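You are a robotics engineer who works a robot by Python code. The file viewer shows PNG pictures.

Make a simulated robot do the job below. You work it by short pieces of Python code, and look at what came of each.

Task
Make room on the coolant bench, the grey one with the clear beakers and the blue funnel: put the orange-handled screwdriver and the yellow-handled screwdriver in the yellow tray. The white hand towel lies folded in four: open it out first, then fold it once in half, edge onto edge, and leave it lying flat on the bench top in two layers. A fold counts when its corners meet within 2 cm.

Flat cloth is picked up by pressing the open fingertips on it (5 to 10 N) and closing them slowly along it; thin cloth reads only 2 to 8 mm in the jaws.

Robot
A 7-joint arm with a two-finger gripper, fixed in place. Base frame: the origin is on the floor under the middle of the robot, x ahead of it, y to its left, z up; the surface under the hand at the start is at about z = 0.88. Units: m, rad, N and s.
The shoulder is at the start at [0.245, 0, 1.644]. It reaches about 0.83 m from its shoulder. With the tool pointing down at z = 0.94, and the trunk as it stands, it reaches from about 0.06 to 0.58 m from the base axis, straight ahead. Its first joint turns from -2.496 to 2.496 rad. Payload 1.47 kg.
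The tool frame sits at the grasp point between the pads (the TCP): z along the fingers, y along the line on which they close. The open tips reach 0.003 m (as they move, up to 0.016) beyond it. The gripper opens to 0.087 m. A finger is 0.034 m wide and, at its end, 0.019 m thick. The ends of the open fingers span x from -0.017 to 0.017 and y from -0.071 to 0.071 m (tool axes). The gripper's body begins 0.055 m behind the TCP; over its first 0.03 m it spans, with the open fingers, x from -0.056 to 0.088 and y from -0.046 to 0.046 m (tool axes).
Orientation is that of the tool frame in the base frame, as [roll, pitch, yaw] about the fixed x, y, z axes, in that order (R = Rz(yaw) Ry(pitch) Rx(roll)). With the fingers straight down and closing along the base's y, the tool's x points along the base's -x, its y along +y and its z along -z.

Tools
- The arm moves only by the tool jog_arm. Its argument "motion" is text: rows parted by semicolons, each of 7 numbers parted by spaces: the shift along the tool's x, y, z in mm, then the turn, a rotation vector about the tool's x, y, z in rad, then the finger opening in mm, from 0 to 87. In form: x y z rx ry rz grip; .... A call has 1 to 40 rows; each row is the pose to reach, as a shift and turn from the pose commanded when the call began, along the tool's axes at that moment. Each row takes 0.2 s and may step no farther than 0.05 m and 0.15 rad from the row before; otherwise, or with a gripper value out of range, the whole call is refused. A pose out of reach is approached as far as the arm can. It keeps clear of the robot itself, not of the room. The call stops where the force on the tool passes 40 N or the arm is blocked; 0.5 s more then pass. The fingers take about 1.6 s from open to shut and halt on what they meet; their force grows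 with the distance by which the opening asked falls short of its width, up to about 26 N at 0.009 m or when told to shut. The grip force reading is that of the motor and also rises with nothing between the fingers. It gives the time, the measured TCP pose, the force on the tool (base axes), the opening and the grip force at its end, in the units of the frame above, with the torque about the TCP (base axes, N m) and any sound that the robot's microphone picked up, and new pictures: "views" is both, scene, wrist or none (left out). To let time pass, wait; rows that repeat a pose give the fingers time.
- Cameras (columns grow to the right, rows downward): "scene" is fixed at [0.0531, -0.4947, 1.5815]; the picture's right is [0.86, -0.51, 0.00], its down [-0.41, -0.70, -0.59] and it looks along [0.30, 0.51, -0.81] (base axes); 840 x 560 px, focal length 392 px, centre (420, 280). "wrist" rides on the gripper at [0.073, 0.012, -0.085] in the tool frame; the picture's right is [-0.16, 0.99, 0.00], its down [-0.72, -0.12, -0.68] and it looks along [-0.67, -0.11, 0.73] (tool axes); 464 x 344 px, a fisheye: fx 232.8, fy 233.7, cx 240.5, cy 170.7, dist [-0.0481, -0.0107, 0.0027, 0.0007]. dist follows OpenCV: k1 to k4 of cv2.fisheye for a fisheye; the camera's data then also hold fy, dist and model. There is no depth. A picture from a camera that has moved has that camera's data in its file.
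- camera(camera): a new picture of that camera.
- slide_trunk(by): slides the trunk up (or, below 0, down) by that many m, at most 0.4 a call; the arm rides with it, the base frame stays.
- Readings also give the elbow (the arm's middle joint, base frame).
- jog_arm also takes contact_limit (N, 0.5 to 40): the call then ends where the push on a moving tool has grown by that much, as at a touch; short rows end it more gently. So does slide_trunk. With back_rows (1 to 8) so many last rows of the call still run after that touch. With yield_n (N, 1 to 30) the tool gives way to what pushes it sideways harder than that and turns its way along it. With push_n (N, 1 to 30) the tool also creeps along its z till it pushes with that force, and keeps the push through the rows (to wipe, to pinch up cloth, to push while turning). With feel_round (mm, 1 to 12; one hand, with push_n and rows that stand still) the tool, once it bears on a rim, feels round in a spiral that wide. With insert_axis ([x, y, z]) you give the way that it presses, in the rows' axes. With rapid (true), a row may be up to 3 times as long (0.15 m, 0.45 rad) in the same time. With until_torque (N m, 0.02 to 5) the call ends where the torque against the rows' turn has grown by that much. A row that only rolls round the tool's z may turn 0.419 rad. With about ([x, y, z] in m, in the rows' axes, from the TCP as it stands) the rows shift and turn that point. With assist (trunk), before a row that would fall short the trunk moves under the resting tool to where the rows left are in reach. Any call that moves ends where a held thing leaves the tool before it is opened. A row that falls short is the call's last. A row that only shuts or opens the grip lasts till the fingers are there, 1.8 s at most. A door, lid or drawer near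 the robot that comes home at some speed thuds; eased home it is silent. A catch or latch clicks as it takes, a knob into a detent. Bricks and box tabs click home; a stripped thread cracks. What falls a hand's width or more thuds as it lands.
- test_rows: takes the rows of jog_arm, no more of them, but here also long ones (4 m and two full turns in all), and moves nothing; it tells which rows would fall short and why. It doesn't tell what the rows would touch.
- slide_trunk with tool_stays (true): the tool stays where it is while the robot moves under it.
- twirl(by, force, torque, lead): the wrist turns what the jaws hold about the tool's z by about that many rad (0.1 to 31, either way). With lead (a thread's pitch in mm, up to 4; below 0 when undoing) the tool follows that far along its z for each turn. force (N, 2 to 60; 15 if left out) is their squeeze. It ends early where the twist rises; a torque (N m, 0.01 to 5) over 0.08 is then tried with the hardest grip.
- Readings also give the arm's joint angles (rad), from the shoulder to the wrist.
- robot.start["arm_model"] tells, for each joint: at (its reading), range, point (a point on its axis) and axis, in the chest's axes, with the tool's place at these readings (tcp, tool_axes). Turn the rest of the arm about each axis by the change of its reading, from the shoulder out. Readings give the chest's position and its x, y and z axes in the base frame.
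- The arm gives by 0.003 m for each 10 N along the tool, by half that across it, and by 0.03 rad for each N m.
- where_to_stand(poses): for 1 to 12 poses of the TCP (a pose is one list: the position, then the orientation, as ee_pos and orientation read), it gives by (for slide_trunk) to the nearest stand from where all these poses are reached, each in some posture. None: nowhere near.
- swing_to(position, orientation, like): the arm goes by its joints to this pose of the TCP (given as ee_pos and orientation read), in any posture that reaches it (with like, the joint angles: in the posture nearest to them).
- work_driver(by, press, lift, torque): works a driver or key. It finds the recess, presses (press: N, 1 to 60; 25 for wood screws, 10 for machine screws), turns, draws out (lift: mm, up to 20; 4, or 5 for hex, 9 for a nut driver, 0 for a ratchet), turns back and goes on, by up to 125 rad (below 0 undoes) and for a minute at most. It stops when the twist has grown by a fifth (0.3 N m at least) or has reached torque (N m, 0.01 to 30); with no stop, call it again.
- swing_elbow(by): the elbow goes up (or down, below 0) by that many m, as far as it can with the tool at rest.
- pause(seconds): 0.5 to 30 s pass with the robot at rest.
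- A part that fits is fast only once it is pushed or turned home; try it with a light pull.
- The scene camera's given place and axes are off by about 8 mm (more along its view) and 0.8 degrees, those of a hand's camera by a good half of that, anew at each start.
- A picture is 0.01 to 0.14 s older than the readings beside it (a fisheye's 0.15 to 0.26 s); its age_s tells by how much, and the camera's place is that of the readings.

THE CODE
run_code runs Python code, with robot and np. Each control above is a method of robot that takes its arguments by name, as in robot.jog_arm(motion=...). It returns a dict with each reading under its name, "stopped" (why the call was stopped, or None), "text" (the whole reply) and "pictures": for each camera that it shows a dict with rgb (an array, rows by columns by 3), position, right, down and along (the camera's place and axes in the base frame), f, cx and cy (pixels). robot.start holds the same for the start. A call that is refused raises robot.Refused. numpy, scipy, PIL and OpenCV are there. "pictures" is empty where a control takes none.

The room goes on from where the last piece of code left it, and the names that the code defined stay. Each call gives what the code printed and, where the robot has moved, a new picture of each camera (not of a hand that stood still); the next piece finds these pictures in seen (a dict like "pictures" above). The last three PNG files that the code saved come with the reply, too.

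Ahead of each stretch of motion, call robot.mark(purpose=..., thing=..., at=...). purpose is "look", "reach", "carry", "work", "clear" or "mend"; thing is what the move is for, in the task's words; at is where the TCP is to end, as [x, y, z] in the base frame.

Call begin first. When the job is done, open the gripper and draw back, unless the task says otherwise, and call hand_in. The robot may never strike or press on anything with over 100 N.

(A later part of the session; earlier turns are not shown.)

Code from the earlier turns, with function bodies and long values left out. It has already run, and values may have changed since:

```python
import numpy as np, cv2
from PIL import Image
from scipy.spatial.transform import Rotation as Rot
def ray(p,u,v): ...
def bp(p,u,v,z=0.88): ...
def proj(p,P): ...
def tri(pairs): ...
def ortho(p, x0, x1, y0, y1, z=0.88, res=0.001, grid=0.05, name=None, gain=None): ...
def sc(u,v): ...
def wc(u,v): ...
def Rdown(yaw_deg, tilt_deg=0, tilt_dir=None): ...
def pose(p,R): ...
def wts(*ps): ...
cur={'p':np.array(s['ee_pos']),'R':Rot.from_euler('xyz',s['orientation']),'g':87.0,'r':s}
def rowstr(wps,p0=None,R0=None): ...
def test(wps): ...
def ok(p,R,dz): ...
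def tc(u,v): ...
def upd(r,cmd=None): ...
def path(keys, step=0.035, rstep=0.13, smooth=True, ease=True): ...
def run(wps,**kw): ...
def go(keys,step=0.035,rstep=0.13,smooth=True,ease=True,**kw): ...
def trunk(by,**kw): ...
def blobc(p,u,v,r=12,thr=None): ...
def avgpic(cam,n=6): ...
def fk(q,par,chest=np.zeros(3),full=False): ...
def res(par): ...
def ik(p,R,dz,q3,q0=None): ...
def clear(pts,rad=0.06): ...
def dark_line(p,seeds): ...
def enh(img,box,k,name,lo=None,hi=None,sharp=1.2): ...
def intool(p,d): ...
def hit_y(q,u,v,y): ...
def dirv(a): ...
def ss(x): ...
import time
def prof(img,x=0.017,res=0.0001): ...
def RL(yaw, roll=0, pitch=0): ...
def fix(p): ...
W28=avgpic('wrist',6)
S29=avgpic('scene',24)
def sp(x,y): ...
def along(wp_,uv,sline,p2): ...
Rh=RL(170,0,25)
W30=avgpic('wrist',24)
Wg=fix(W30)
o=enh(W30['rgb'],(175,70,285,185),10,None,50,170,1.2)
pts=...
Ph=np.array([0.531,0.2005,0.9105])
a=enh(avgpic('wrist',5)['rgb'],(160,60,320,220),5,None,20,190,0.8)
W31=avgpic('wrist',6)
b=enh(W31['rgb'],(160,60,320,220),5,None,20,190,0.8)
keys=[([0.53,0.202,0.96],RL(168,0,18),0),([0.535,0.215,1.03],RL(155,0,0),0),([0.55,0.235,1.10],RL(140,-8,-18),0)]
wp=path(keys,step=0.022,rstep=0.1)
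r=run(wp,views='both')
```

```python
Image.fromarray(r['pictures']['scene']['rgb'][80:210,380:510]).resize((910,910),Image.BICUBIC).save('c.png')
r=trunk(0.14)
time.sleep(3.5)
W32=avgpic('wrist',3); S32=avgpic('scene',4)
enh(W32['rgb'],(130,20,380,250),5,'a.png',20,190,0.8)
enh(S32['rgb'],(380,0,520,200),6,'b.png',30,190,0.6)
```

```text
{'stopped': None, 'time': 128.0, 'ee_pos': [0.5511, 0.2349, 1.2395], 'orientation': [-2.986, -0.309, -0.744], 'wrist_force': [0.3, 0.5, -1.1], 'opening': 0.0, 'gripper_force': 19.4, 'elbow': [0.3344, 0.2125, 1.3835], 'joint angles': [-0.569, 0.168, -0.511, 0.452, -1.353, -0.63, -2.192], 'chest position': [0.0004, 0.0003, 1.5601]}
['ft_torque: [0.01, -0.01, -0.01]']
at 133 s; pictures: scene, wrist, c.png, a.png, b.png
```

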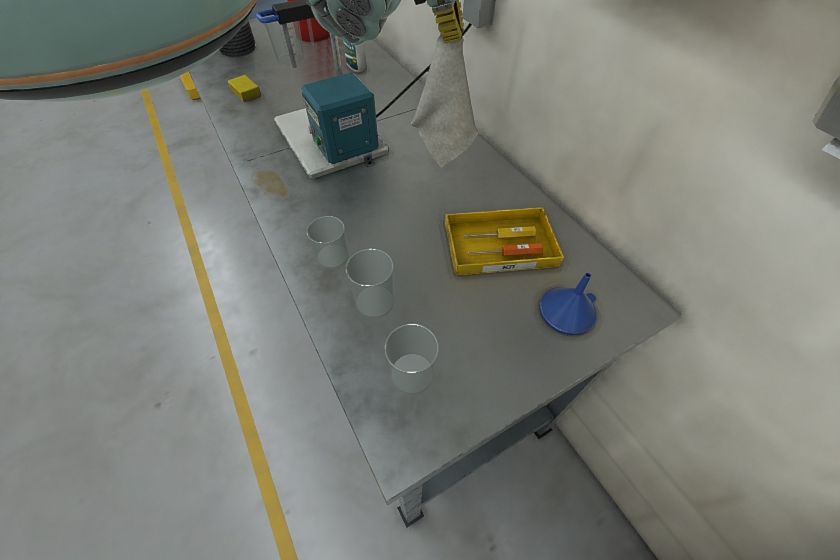

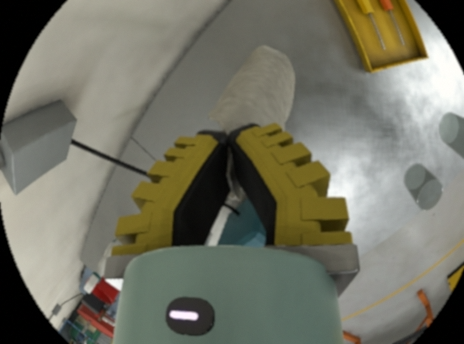

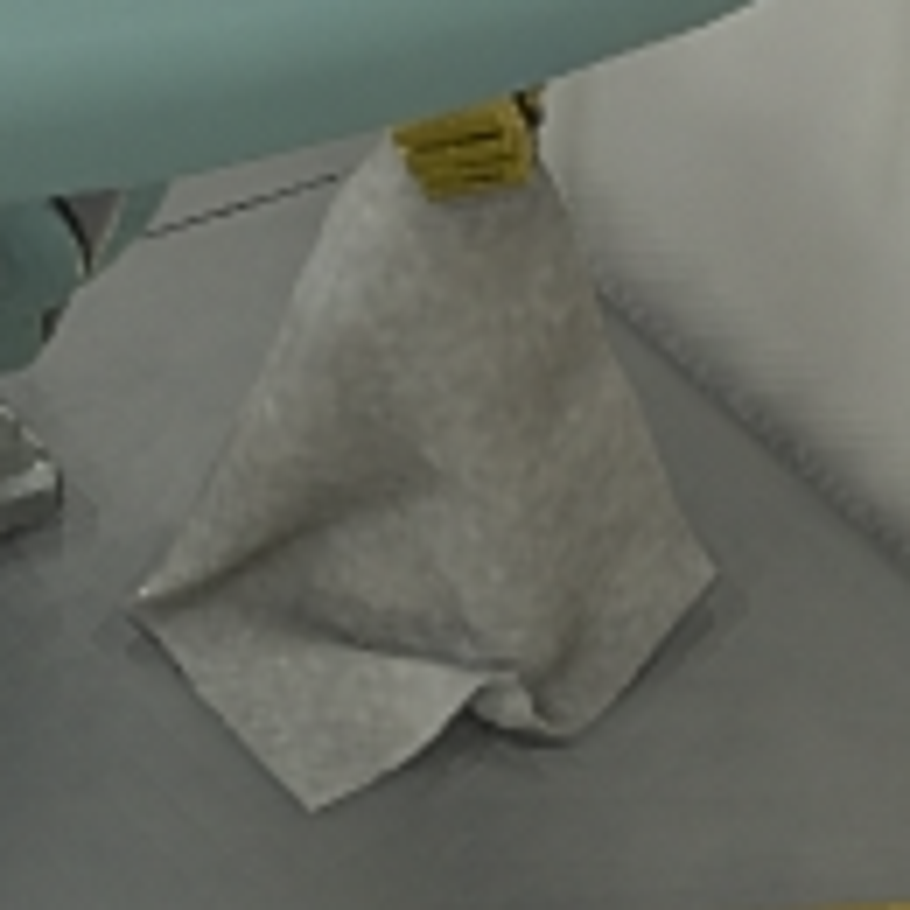

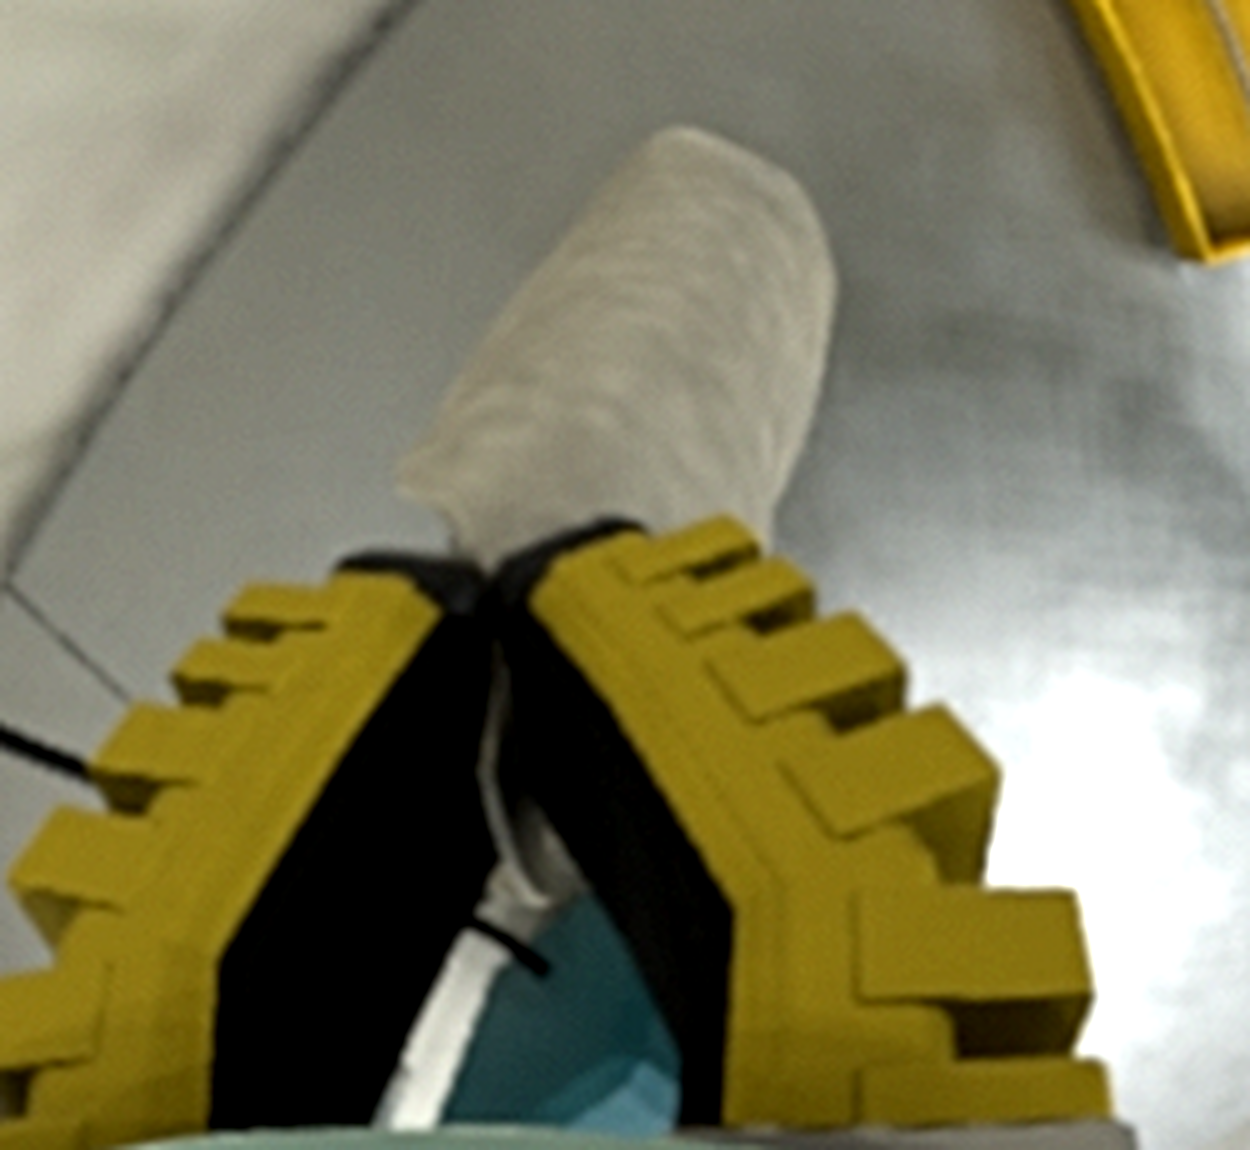

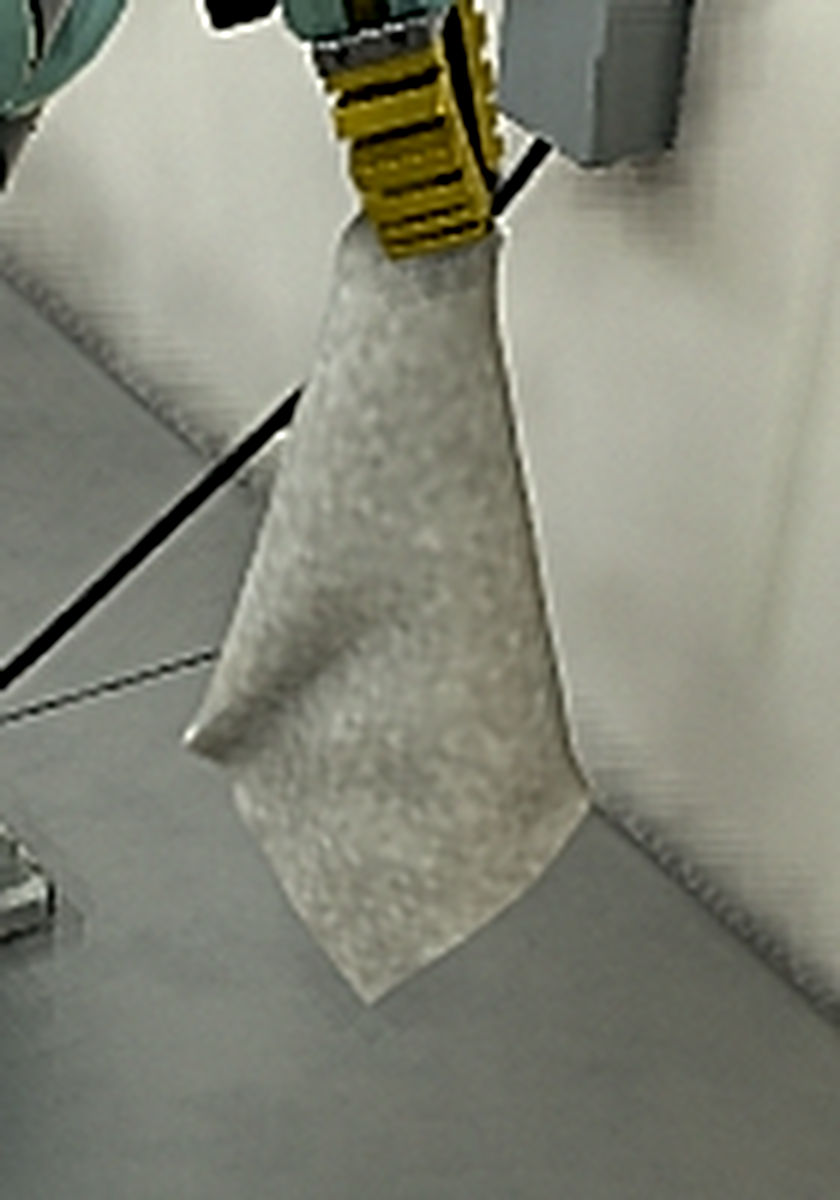

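```python
print(tri([(S32,441.6,166.6),(S32,441.6,166.6)]) if False else '',[bp(S32,441.6,166.6,z).round(3) for z in (0.89,0.9,0.91)])
St=np.array([0.635,0.335,1.24]); dd=dirv(222)
k1=[(St,RL(132,-22,-15),0)]
w1=path(k1,step=0.012,rstep=0.05)
prof_=[(0.0,-0.018),(0.012,0.0),(0.05,0.012),(0.11,0.033),(0.155,0.062),(0.19,0.10),(0.225,0.15),(0.262,0.20),(0.30,0.25),(0.33,0.29),(0.35,0.312)]
def layR(s_): return RL(132,np.interp(s_,[0,0.15,0.3,0.35],[-22,-25,-22,-15]),np.interp(s_,[0,0.3,0.35],[-15,-12,-5]))
k2=[(St+dd*s_-[0,0,d_+0.018],layR(s_),0) for s_,d_ in prof_[1:]]
print(RL(132,-22,-15).apply([0,0,1]))
print(len(w1),test(w1+k2))
```

```text
[array([0.555, 0.241, 0.89 ]), array([0.548, 0.231, 0.9  ]), array([0.54, 0.22, 0.91])]
[ 0.44208489  0.04977965 -0.89559083]
12 every row is in reach
at 135 s; pictures: scene, wrist
```

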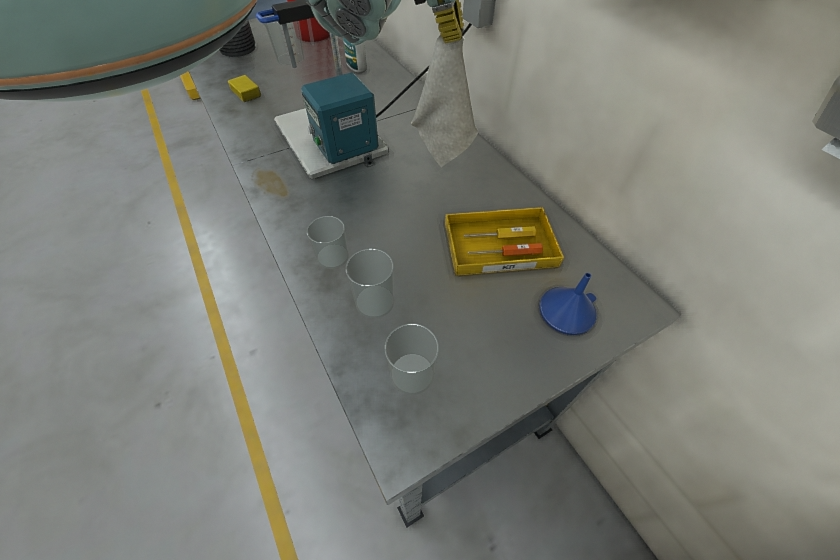

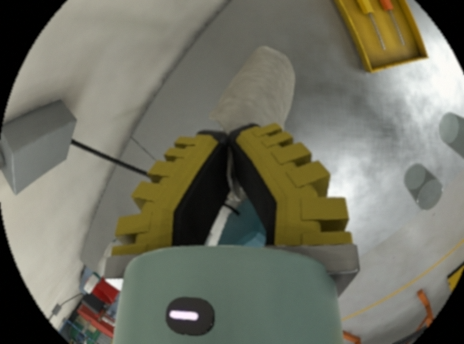

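```python
robot.mark(purpose='work',thing='white hand towel',at=[0.375,0.10,0.91])
r=run(w1,views='scene')
time.sleep(1.5)
Sa=robot.camera(camera='scene')['pictures']['scene']
wp=path(k2[:4],step=0.014,rstep=0.05)
r=run(wp,views='both')
time.sleep(0.5)
W33=avgpic('wrist',3); S33=avgpic('scene',4)
enh(W33['rgb'],(100,20,380,250),4,'a.png',20,190,0.8)
Image.fromarray(np.hstack([enh(Sa['rgb'],(380,0,520,200),5,None,30,190,0.3),enh(S33['rgb'],(380,0,520,200),5,None,30,190,0.6)])).save('b.png')
```

```text
{'stopped': None, 'time': 138.0, 'ee_pos': [0.6347, 0.333, 1.2391], 'orientation': [-2.75, -0.244, -0.936], 'wrist_force': [0.6, -0.2, -0.1], 'opening': 0.0, 'gripper_force': 19.3, 'elbow': [0.4274, 0.2109, 1.4035], 'joint angles': [-0.281, 0.298, -0.45, 0.227, -0.853, -0.534, -1.491], 'chest position': [0.0004, 0.0003, 1.5601]}
['ft_torque: [-0.02, -0.06, 0.0]', "joints allow a turn about the tool's z of: [4.538, -2.094]"]
{'stopped': None, 'time': 142.9, 'ee_pos': [0.5183, 0.2297, 1.162], 'orientation': [-2.706, -0.216, -0.936], 'wrist_force': [0.1, 0.7, -0.1], 'opening': 0.0, 'gripper_force': 19.1, 'elbow': [0.2678, 0.1676, 1.3305], 'joint angles': [-0.684, 0.023, -0.504, 0.513, -1.117, -0.468, -1.997], 'chest position': [-0.0002, -0.0006, 1.5618]}
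['ft_torque: [0.01, 0.01, 0.01]', "joints allow a turn about the tool's z of: [5.061, -2.269]"]
at 144 s; pictures: scene, wrist, a.png, b.png
```

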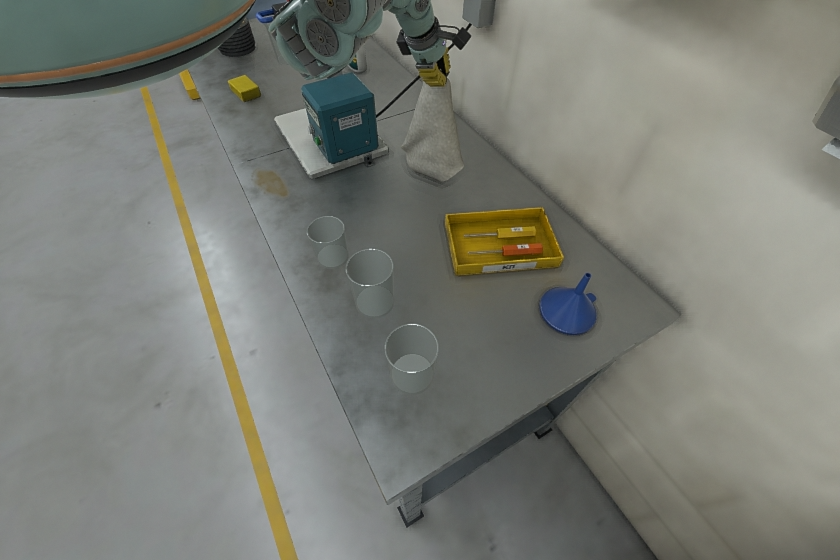

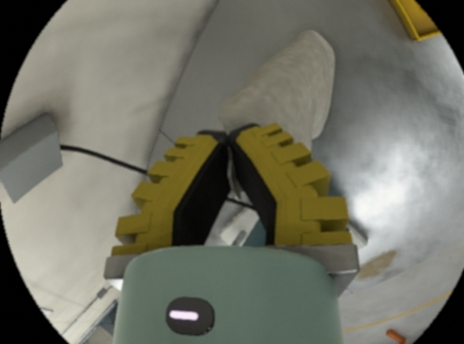

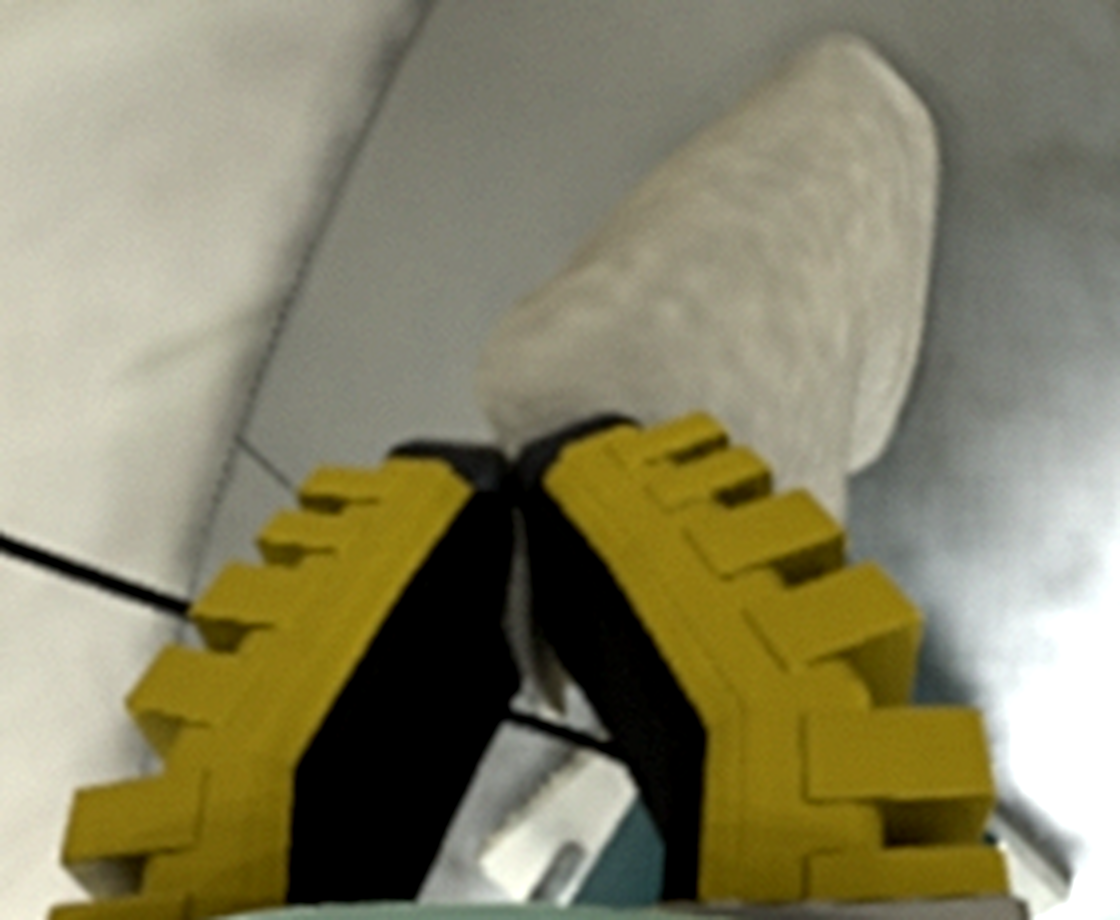

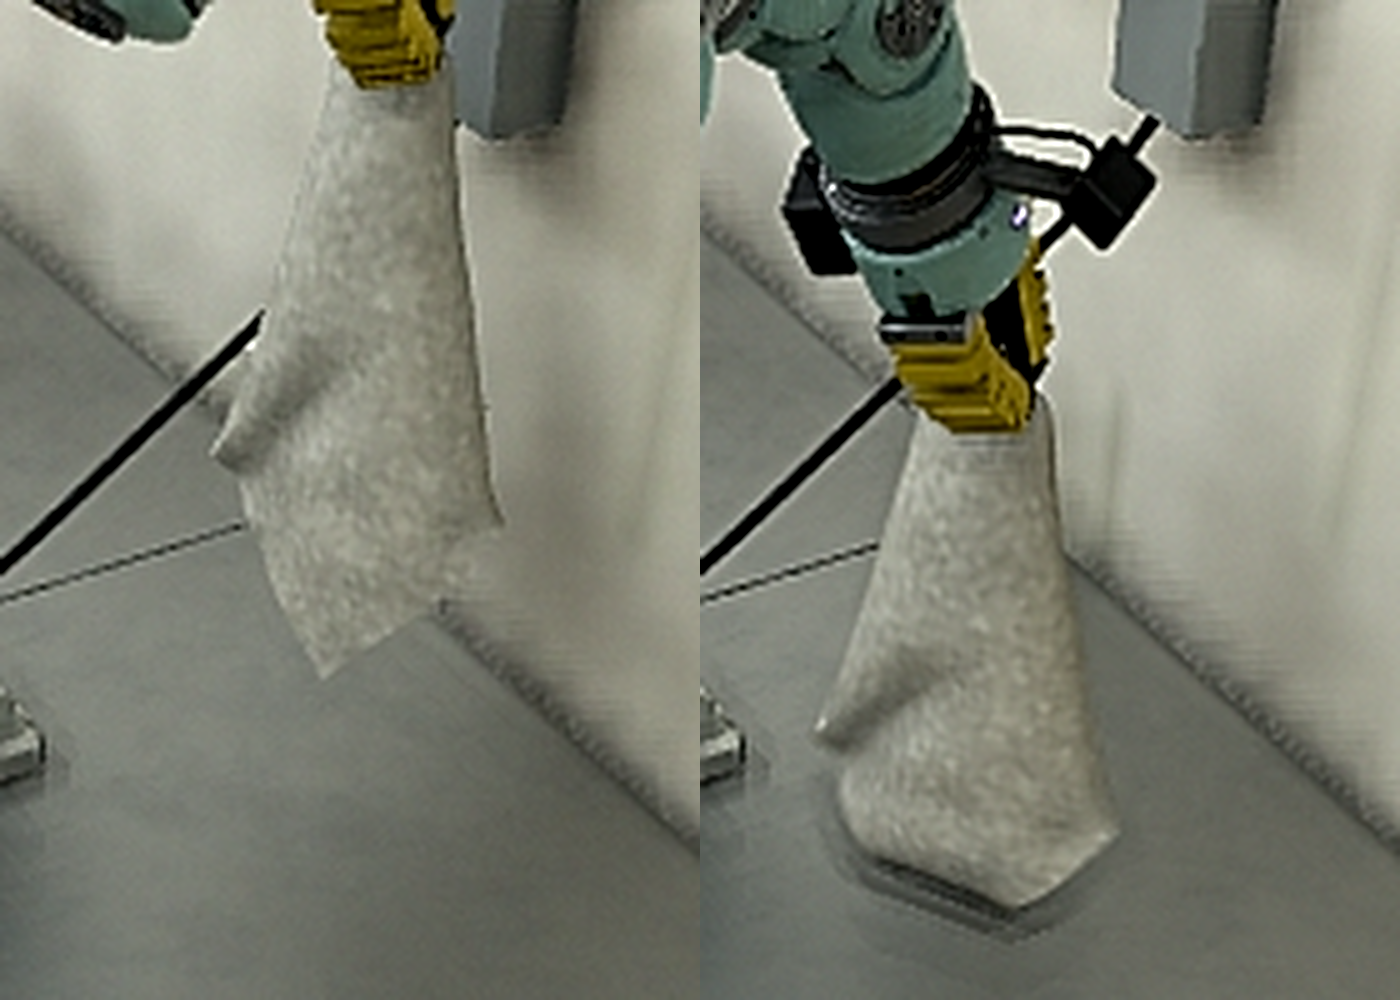

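```python
print([bp(S33,u,v,0.885).round(3) for u,v in [(409.5,171),(443,181)]])
keys=[([0.50,0.238,1.135],RL(143,-24,-14),0),([0.465,0.215,1.09],RL(143,-24,-13),0),([0.425,0.182,1.04],RL(140,-22,-12),0)]
wp=path(keys,step=0.014,rstep=0.05); print(len(wp),test(wp+[([0.335,0.105,0.91],RL(135,-15,-5),0)]))
r=run(wp,views='both')
time.sleep(0.5)
W34=avgpic('wrist',3); S34=avgpic('scene',4)
enh(W34['rgb'],(60,0,420,260),3,'a.png',20,190,0.8)
enh(S34['rgb'],(350,80,500,220),7,'b.png',30,190,0.6)
```

```text
[array([0.472, 0.275, 0.885]), array([0.53 , 0.194, 0.885])]
15 every row is in reach
{'stopped': None, 'time': 152.0, 'ee_pos': [0.4222, 0.1811, 1.0415], 'orientation': [-2.752, -0.194, -0.774], 'wrist_force': [-0.4, 1.0, 0.6], 'opening': 0.0, 'gripper_force': 19.3, 'elbow': [0.1883, 0.1051, 1.2772], 'joint angles': [-0.606, -0.138, -0.459, 0.489, -0.799, -0.325, -2.117], 'chest position': [-0.0, 0.0002, 1.5621]}
['ft_torque: [-0.02, -0.01, -0.02]', "joints allow a turn about the tool's z of: [0.524, -2.618]"]
at 154 s; pictures: scene, wrist, a.png, b.png
```

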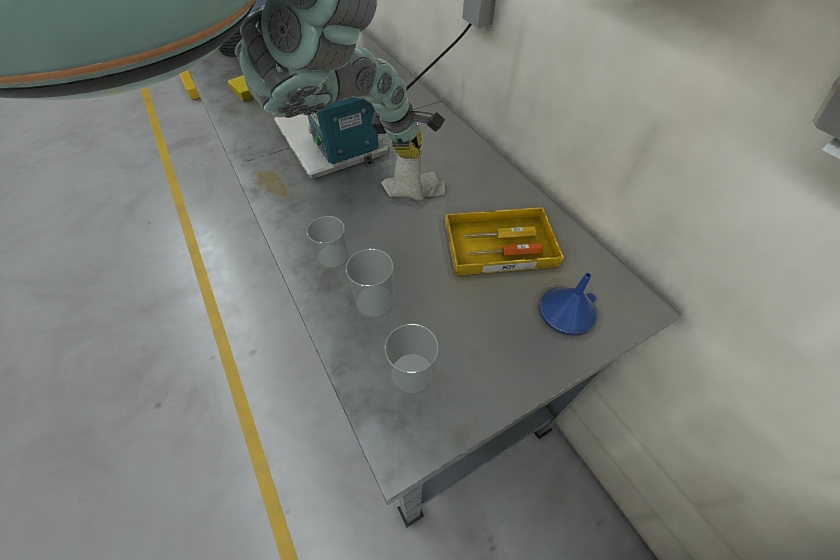

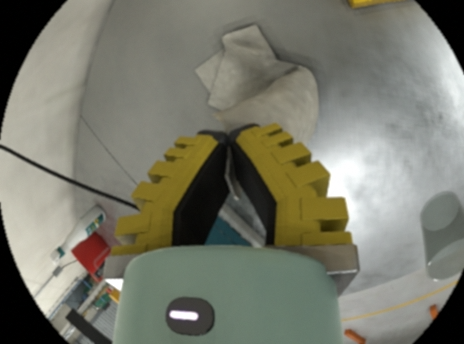

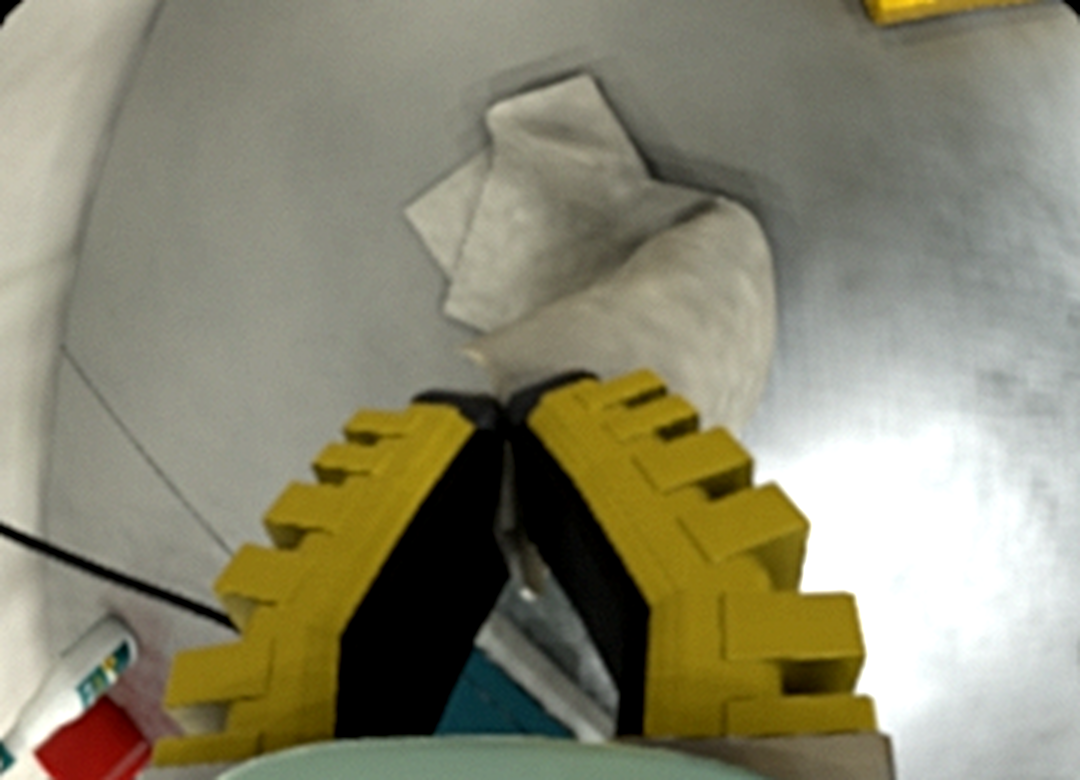

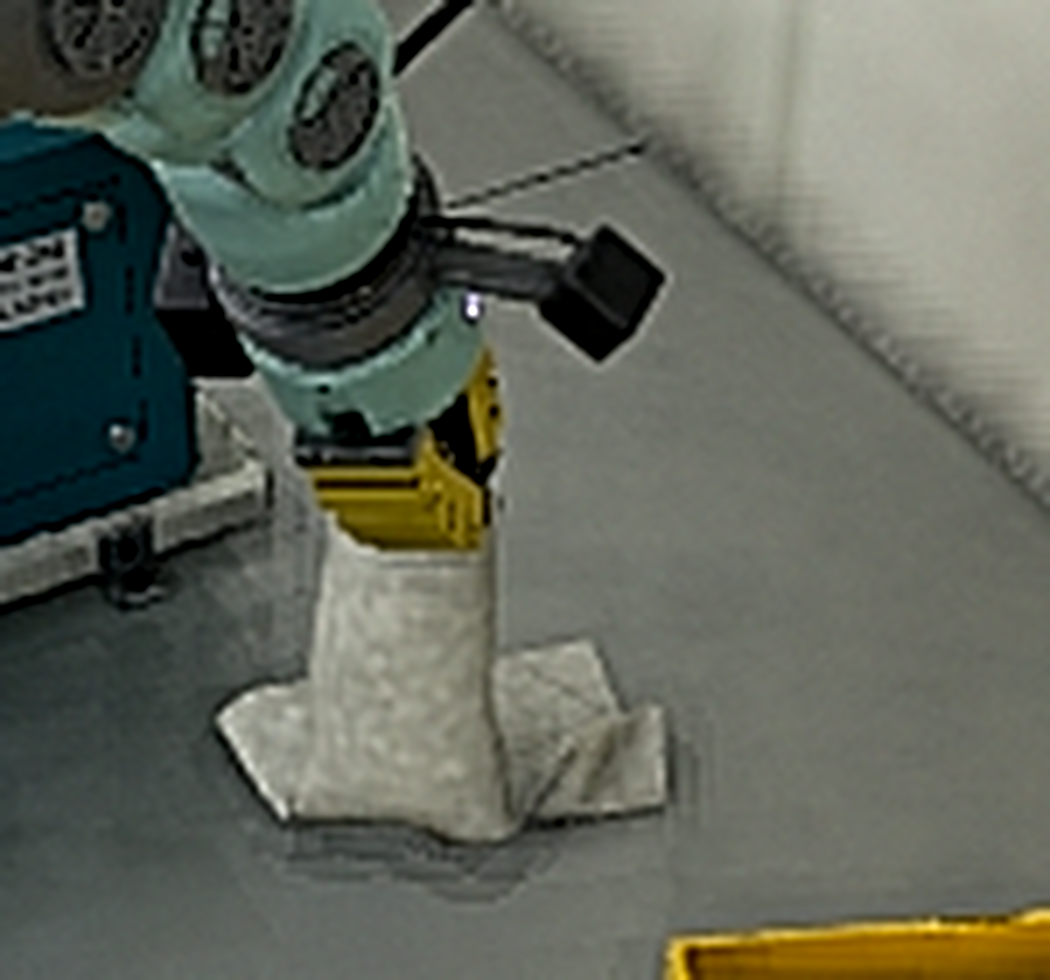

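```python
W34=avgpic('wrist',14); S34=avgpic('scene',14)
ortho(fix(W34),0.30,0.62,0.06,0.38,z=0.886,res=0.0003,name='a.png',gain=(40,190))
enh(W34['rgb'],(185,15,330,145),9,'b.png',60,180,1.2)
ortho(S34,0.30,0.62,0.06,0.38,z=0.886,res=0.0004,name='c.png',gain=(40,190))
```

```text
at 161 s; pictures: a.png, b.png, c.png
```

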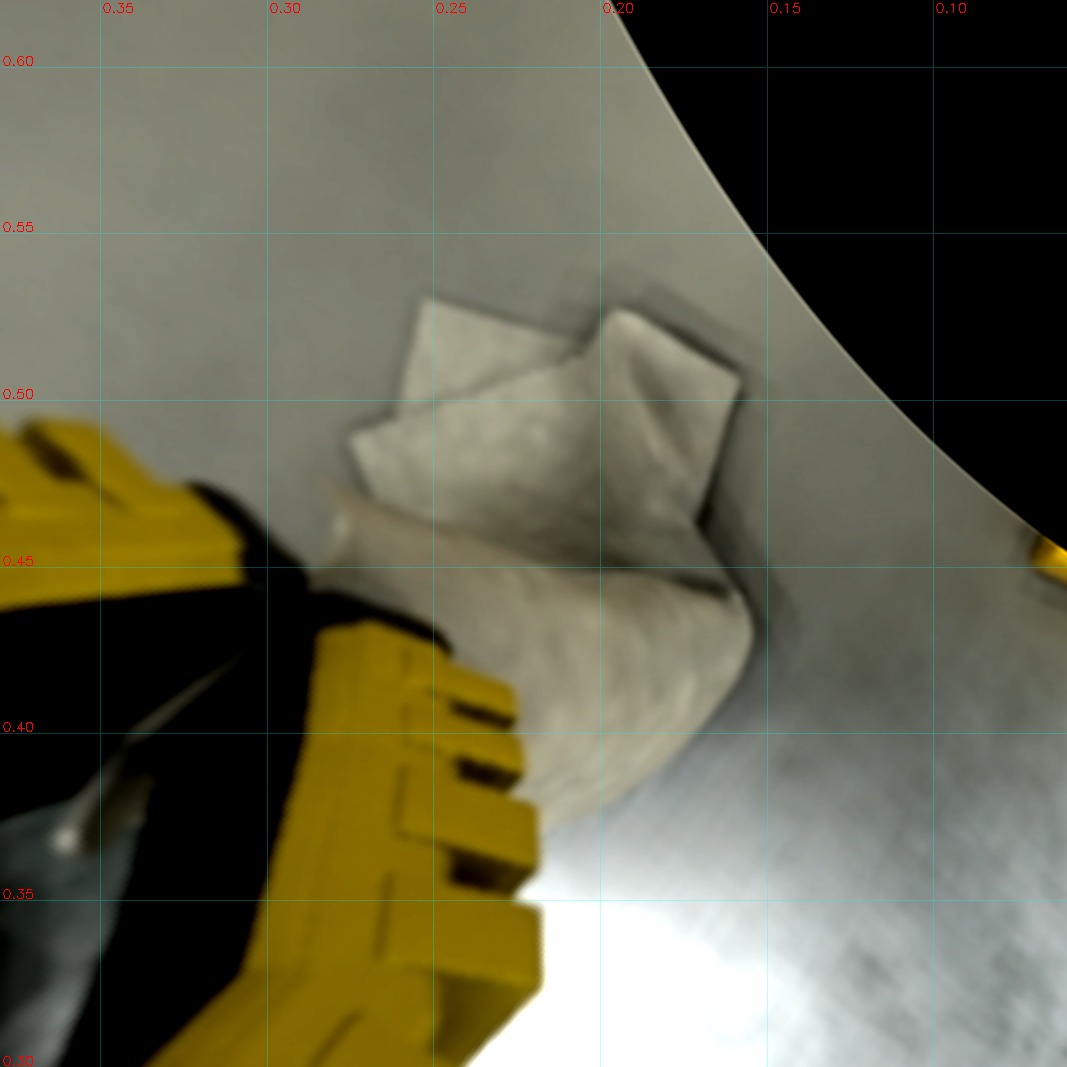

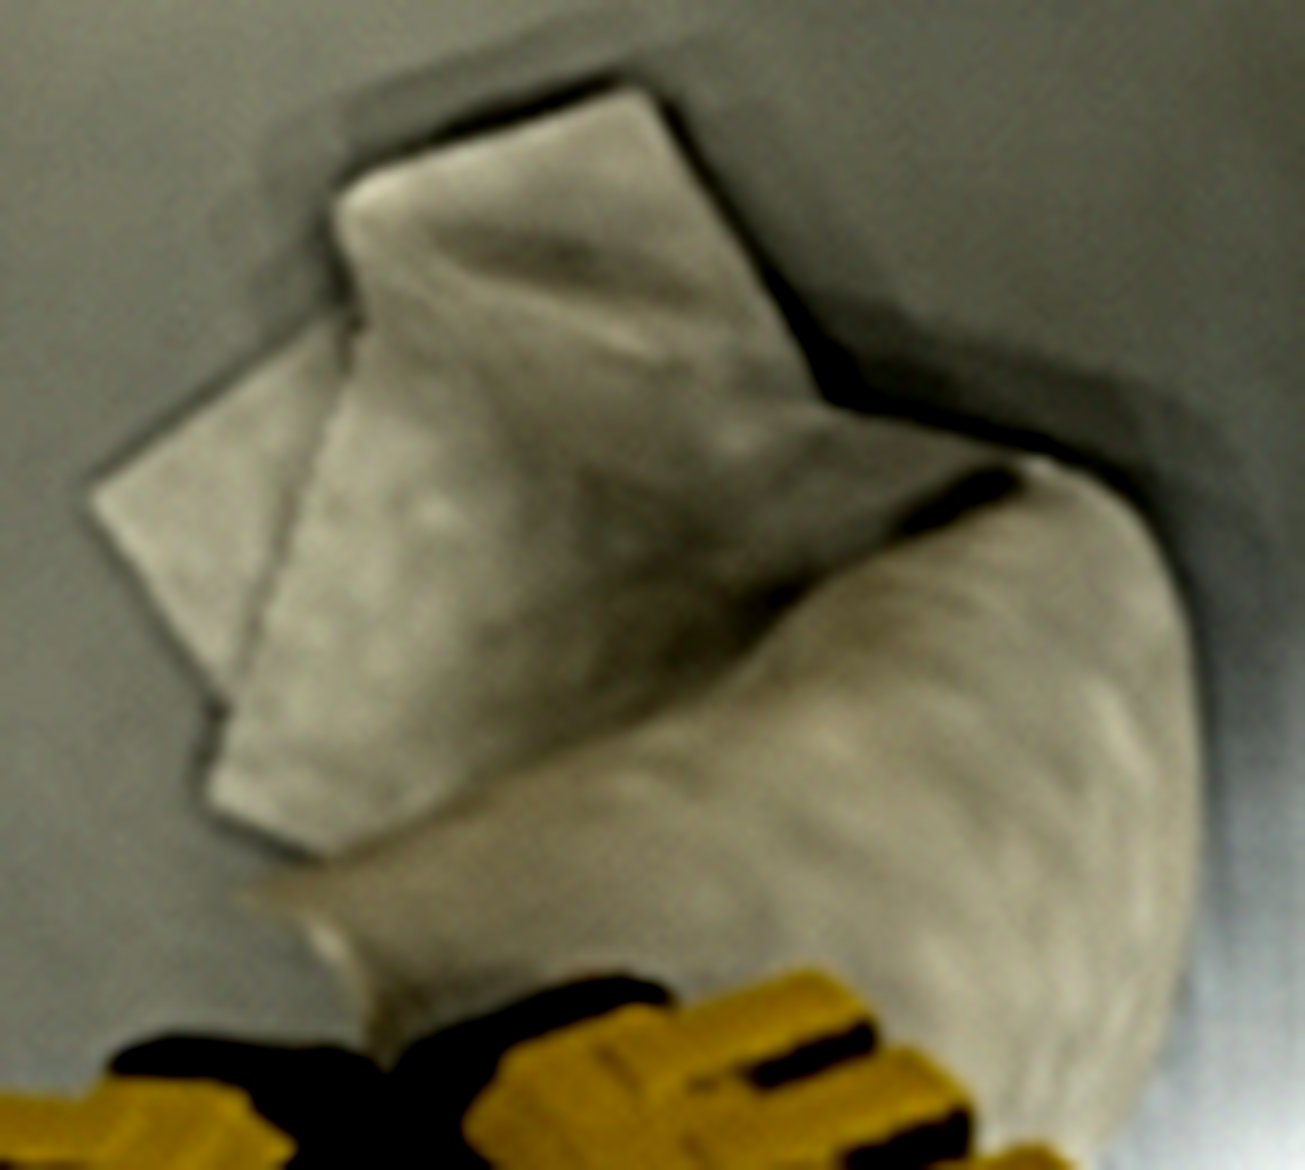

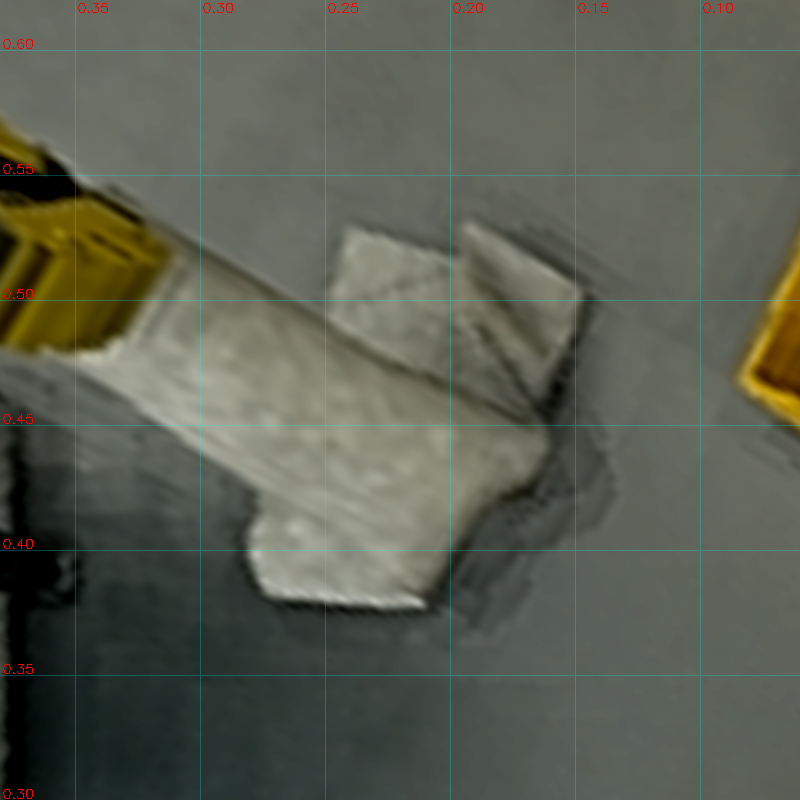

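```python
import scipy.sparse as sps, scipy.linalg as sla
from scipy.spatial import cKDTree
class Cloth:
    def __init__(s,n=15,L=0.24,c=0.02,mu=0.4,muc=0.7,dt=0.004,ks=3000.,damp=1.5,alt=True,th=0.003):
        s.n=n;s.L=L;s.dt=dt;s.mu=mu;s.muc=muc;s.damp=damp;s.th=th
        g=np.linspace(0,L,n);U,V=np.meshgrid(g,g,indexing='ij');s.uv=np.c_[U.ravel(),V.ravel()]
        I=lambda i,j:i*n+j;T=[]
        for i in range(n-1):
            for j in range(n-1):
                if alt and (i+j)%2: T+=[(I(i,j),I(i+1,j),I(i,j+1)),(I(i+1,j),I(i+1,j+1),I(i,j+1))]
                else: T+=[(I(i,j),I(i+1,j),I(i+1,j+1)),(I(i,j),I(i+1,j+1),I(i,j+1))]
        s.T=np.array(T);N=n*n;h=L/(n-1);s.h=h;At=h*h/2
        s.m=np.bincount(s.T.ravel(),minlength=N)*At/3   # unit areal density
        ed={}
        for t in T:
            for k in range(3): ed.setdefault(tuple(sorted((t[k],t[(k+1)%3]))),[]).append(t[(k+2)%3])
        s.E=np.array(list(ed));s.l0=np.linalg.norm(s.uv[s.E[:,0]]-s.uv[s.E[:,1]],axis=1)
        s.D=sps.csr_matrix((np.tile([1.,-1],len(s.E)),(np.repeat(np.arange(len(s.E)),2),s.E.ravel())),shape=(len(s.E),N))
        s.k=np.where(s.l0>1.2*h,0.1,1.0)*ks; s.DtK=(s.D.T@sps.diags(s.k)).tocsr()
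        Q=np.zeros((N,N));X=s.uv
        def cot(a,b): return a@b/abs(a[0]*b[1]-a[1]*b[0])
        for (a,b),o in ed.items():
            if len(o)<2: continue
            e0=X[b]-X[a];e1=X[o[0]]-X[a];e2=X[o[1]]-X[a];e3=X[o[0]]-X[b];e4=X[o[1]]-X[b]
            c1,c2,c3,c4=cot(e0,e1),cot(e0,e2),cot(-e0,e3),cot(-e0,e4)
            K=np.array([c3+c4,c1+c2,-c1-c3,-c2-c4]);ix=[a,b,o[0],o[1]]
            Q[np.ix_(ix,ix)]+=np.outer(K,K)/(2*At)
        s.Q=Q*9.81*c**3; s.A0=np.diag(s.m/dt**2)+(s.DtK@s.D).toarray()+s.Q
        s.x=np.c_[s.uv,np.zeros(N)];s.v=np.zeros((N,3));s.f=np.zeros((N,3));s.pin([])
        s.lam=np.zeros((len(s.E),3)); s.selfc=False
    def pin(s,ix):
        s.P=np.array(ix,int);A=s.A0.copy();A[s.P,s.P]+=1e6;s.Ai=np.linalg.inv(A)
    def step(s,tgt=None,it=25):
        dt=s.dt;x0=s.x;y=x0+dt*s.v*(1-s.damp*dt)+[0,0,-9.81*dt*dt]
        b0=s.m[:,None]/dt**2*y
        if len(s.P): b0[s.P]+=1e6*tgt
        x=y.copy();mm=s.m[:,None]/dt**2;xp=x.copy();om=1
        for k in range(it):
            d=s.D@x;d*=(s.l0/np.sqrt((d*d).sum(1)))[:,None]
            b=b0+s.DtK@d
            # contact force from the local balance (dry friction), as in Ly et al. 2020
            fl=b-(s.A0@x-mm*x)-mm*np.c_[x0[:,:2],np.zeros(len(x))]
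            N=np.maximum(-fl[:,2],0)*(x[:,2]<0.002);ft=-fl[:,:2];nt=np.sqrt((ft*ft).sum(1))+1e-12
            x=s.Ai@(b+np.c_[ft*np.minimum(1,s.mu*N/nt)[:,None],N])
        s.v=(x-x0)/dt;s.x=x
t=time.time();c_=Cloth()
import os,shutil; print(os.cpu_count(),shutil.which('gcc'),shutil.which('cc'))
for _ in range(50): c_.step()
print(time.time()-t,c_.x[:,2].min(),c_.x[:,2].max())
```

```text
2 None None
0.15467333793640137 -7.303479666521713e-19 1.9156553808966688e-18
at 161 s; pictures: none, as the robot has not moved
```

```python
def draw(X,T,view,size=300,scale=700,ctr=(0,0,0)):
    im=np.full((size,size,3),90,np.uint8); P=X-np.array(ctr)
    ax={'top':([0,-1,0],[-1,0,0],[0,0,1]),'x':([0,-1,0],[0,0,-1],[-1,0,0]),'y':([1,0,0],[0,0,-1],[0,-1,0])}[view]
    u=P@np.array(ax[0])*scale+size/2;v=P@np.array(ax[1])*scale+size/2;w=P@np.array(ax[2])
    n=np.cross(X[T[:,1]]-X[T[:,0]],X[T[:,2]]-X[T[:,0]]);n/=np.linalg.norm(n,axis=1)[:,None];nz=n@np.array(ax[2])
    for i in np.argsort(w[T].mean(1)):
        sh=0.45+0.55*abs(nz[i]);col=(255*sh,235*sh,200*sh) if nz[i]>0 else (170*sh,200*sh,255*sh)
        cv2.fillConvexPoly(im,np.c_[u[T[i]],v[T[i]]].round().astype(np.int32),col)
    return im
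def clampP(cl,p,tilt,yaw=0):
    # corner clamp; bisector down, tilted by 'tilt' toward +x; sheet across y
    loc=cl.uv[cl.P]; a=(loc[:,0]+loc[:,1])/np.sqrt(2); b=(loc[:,0]-loc[:,1])/np.sqrt(2); t=np.radians(tilt)
    return np.array(p)+np.outer(a,[np.sin(t),0,-np.cos(t)])+np.outer(b,[0,1,0])
def hang(c,tilt=15):
    cl=Cloth(c=c,ks=600.,damp=3.);n=cl.n;cl.pin([0,1,n,n+1])
    a=(cl.uv[:,0]+cl.uv[:,1])/np.sqrt(2); b=(cl.uv[:,0]-cl.uv[:,1])/np.sqrt(2)
    cl.x=np.c_[1.0*b*b,b,0.38-a]
    for i in range(500): cl.step(clampP(cl,[0,0,0.38],tilt),it=12)
    return cl
import copy
def lay(cl0,sgn,keys,T=4.0):
    cl=copy.copy(cl0);keys=np.array(keys);L=np.r_[0,np.cumsum(np.hypot(*np.diff(keys[:,:2],axis=0).T))];ims=[]
    n=int(T/cl.dt)
    for i in range(n+100):
        f=min(i/n,1)*L[-1];k=[np.interp(f,L,keys[:,j]) for j in range(3)]
        cl.step(clampP(cl,[sgn*k[0],0,k[1]],k[2]),it=12)
        if i in (n//2,int(n*0.7)): ims.append(draw(cl.x,cl.T,'top',ctr=(sgn*0.18,0,0)))
    ims.append(draw(cl.x,cl.T,'top',ctr=(sgn*0.18,0,0)));return ims,cl
rows=[];t=time.time();H={}
for c in (0.015,0.022):
    cl=hang(c);H[c]=cl;print(c,np.ptp(cl.x,axis=0).round(3),cl.x[[cl.n-1,cl.n*(cl.n-1),-1]].round(3))
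    ims=[draw(cl.x,cl.T,'top'),draw(cl.x,cl.T,'x',ctr=(0,0,0.19))]
    kk=[(0,0.38,15),(0.01,0.34,15),(0.1,0.30,15),(0.2,0.2,15),(0.33,0.07,15),(0.38,0.03,25)]
    a,_=lay(cl,-1,kk); b,_=lay(cl,1,[(x,z,15 if i==0 else -tt) for i,(x,z,tt) in enumerate(kk)])
    rows.append(np.hstack(ims+a[1:]+b[1:]))
Image.fromarray(np.vstack(rows)).save('a.png');print(time.time()-t)
```

```text
0.015 [0.083 0.124 0.343] [[ 0.053  0.03   0.165]
 [ 0.053 -0.03   0.165]
 [-0.029  0.     0.037]]
0.022 [0.145 0.141 0.342] [[ 0.107 -0.052  0.178]
 [ 0.107  0.052  0.178]
 [-0.038 -0.     0.038]]
7.82550048828125
at 161 s; pictures: a.png
```

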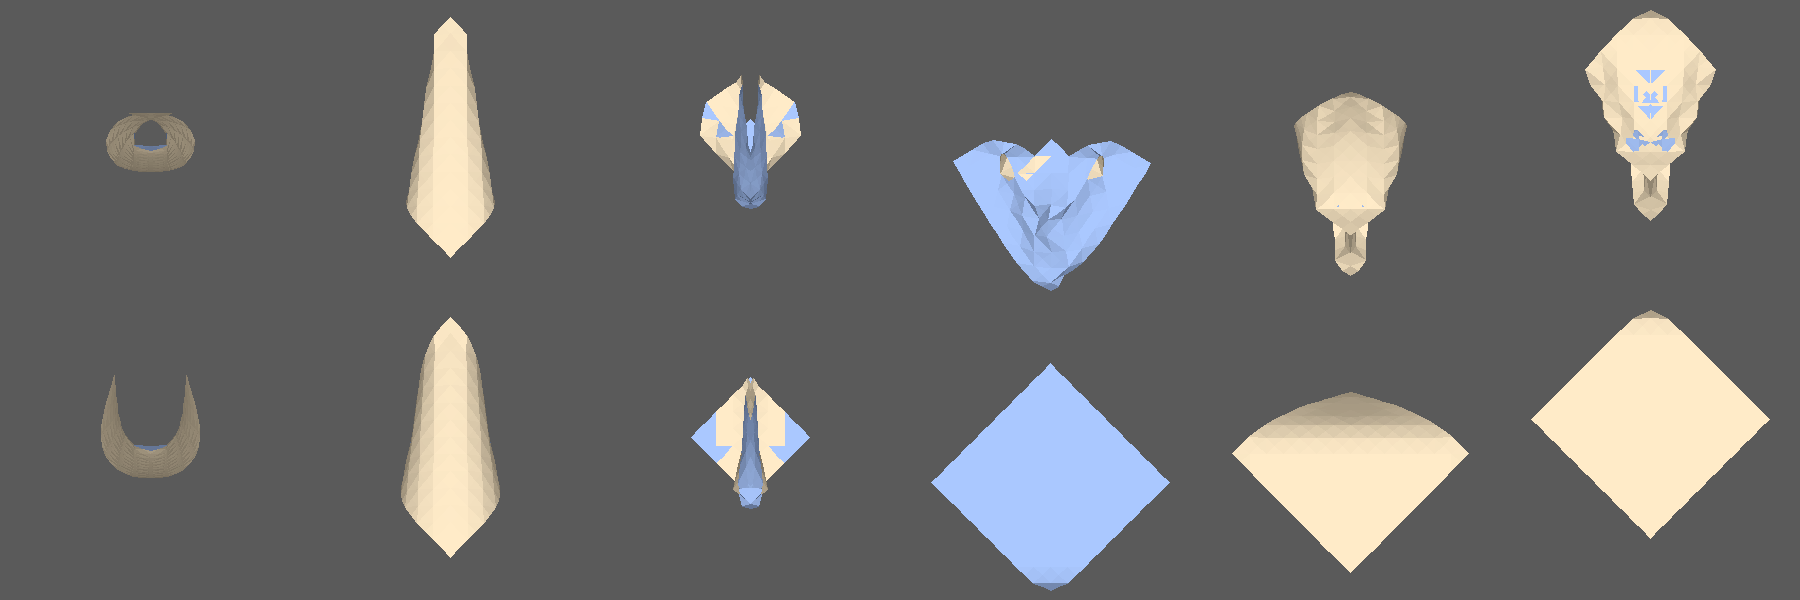

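```python
def drawcam(X,T,p,box,k,base=None):
    u0,v0,u1,v1=box; im=np.full(((v1-v0)*k,(u1-u0)*k,3),90,np.uint8) if base is None else base.copy()
    uv=(proj(p,X)-[u0,v0]+.5)*k; cen=X[T].mean(1)-p['position']; w=np.linalg.norm(cen,axis=1)
    n=np.cross(X[T[:,1]]-X[T[:,0]],X[T[:,2]]-X[T[:,0]]);n/=np.linalg.norm(n,axis=1)[:,None];nz=(n*cen).sum(1)/w
    for i in np.argsort(-w):
        sh=0.45+0.55*abs(nz[i]);col=(255*sh,235*sh,200*sh) if nz[i]>0 else (170*sh,200*sh,255*sh)
        cv2.fillConvexPoly(im,uv[T[i]].round().astype(np.int32),col)
    return im
ZT=0.8815
def clampT(cl,p,R,ang=20):
    loc=cl.uv[cl.P]; a=(loc[:,0]+loc[:,1])/np.sqrt(2)-0.014; b=(loc[:,0]-loc[:,1])/np.sqrt(2); t=np.radians(ang)
    ea=np.array([-np.sin(t),0,np.cos(t)]); eb=np.array([np.cos(t),0,np.sin(t)])
    return np.array(p)-[0,0,ZT]+R.apply(np.outer(a,ea)+np.outer(b,eb)+[0,0,0.007])
def hangT(c,p,R,side=1,n=15,alt=True,steps=500,ang=20):
    cl=Cloth(n=n,c=c,ks=600.,damp=3.,alt=alt);cl.pin([0,1,n,n+1])
    a=(cl.uv[:,0]+cl.uv[:,1])/np.sqrt(2); b=(cl.uv[:,0]-cl.uv[:,1])/np.sqrt(2)
    ex=R.apply([1,0,0]);ex[2]=0;ex/=np.linalg.norm(ex);ey=np.cross([0,0,-1],ex)
    cl.x=np.array(p)-[0,0,ZT]+np.outer(b,ex)+np.outer(-side*b*b,ey)+np.outer(a-0.01,[0,0,-1])
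    for i in range(steps): cl.step(clampT(cl,p,R,ang),it=12)
    return cl
p32=np.array([0.5511,0.2349,1.2395]);R32=Rot.from_euler('xyz',[-2.986,-0.309,-0.744])
top=[enh(S32['rgb'],(390,20,500,180),3,None,30,190,0.5)];bot=[cv2.resize(W32['rgb'][20:180,190:300],None,fx=3,fy=3)]
for c,alt in ((0.016,True),(0.019,True),(0.022,True),(0.016,False),(0.019,False)):
    cl=hangT(c,p32,R32,alt=alt);X=cl.x+[0,0,ZT]
    top.append(drawcam(X,cl.T,S32,(390,20,500,180),3));bot.append(drawcam(X,cl.T,fix(W32),(190,20,300,180),3))
Image.fromarray(np.vstack([np.hstack(top),np.hstack(bot)])).save('a.png')
```

```text
at 161 s; pictures: a.png
```

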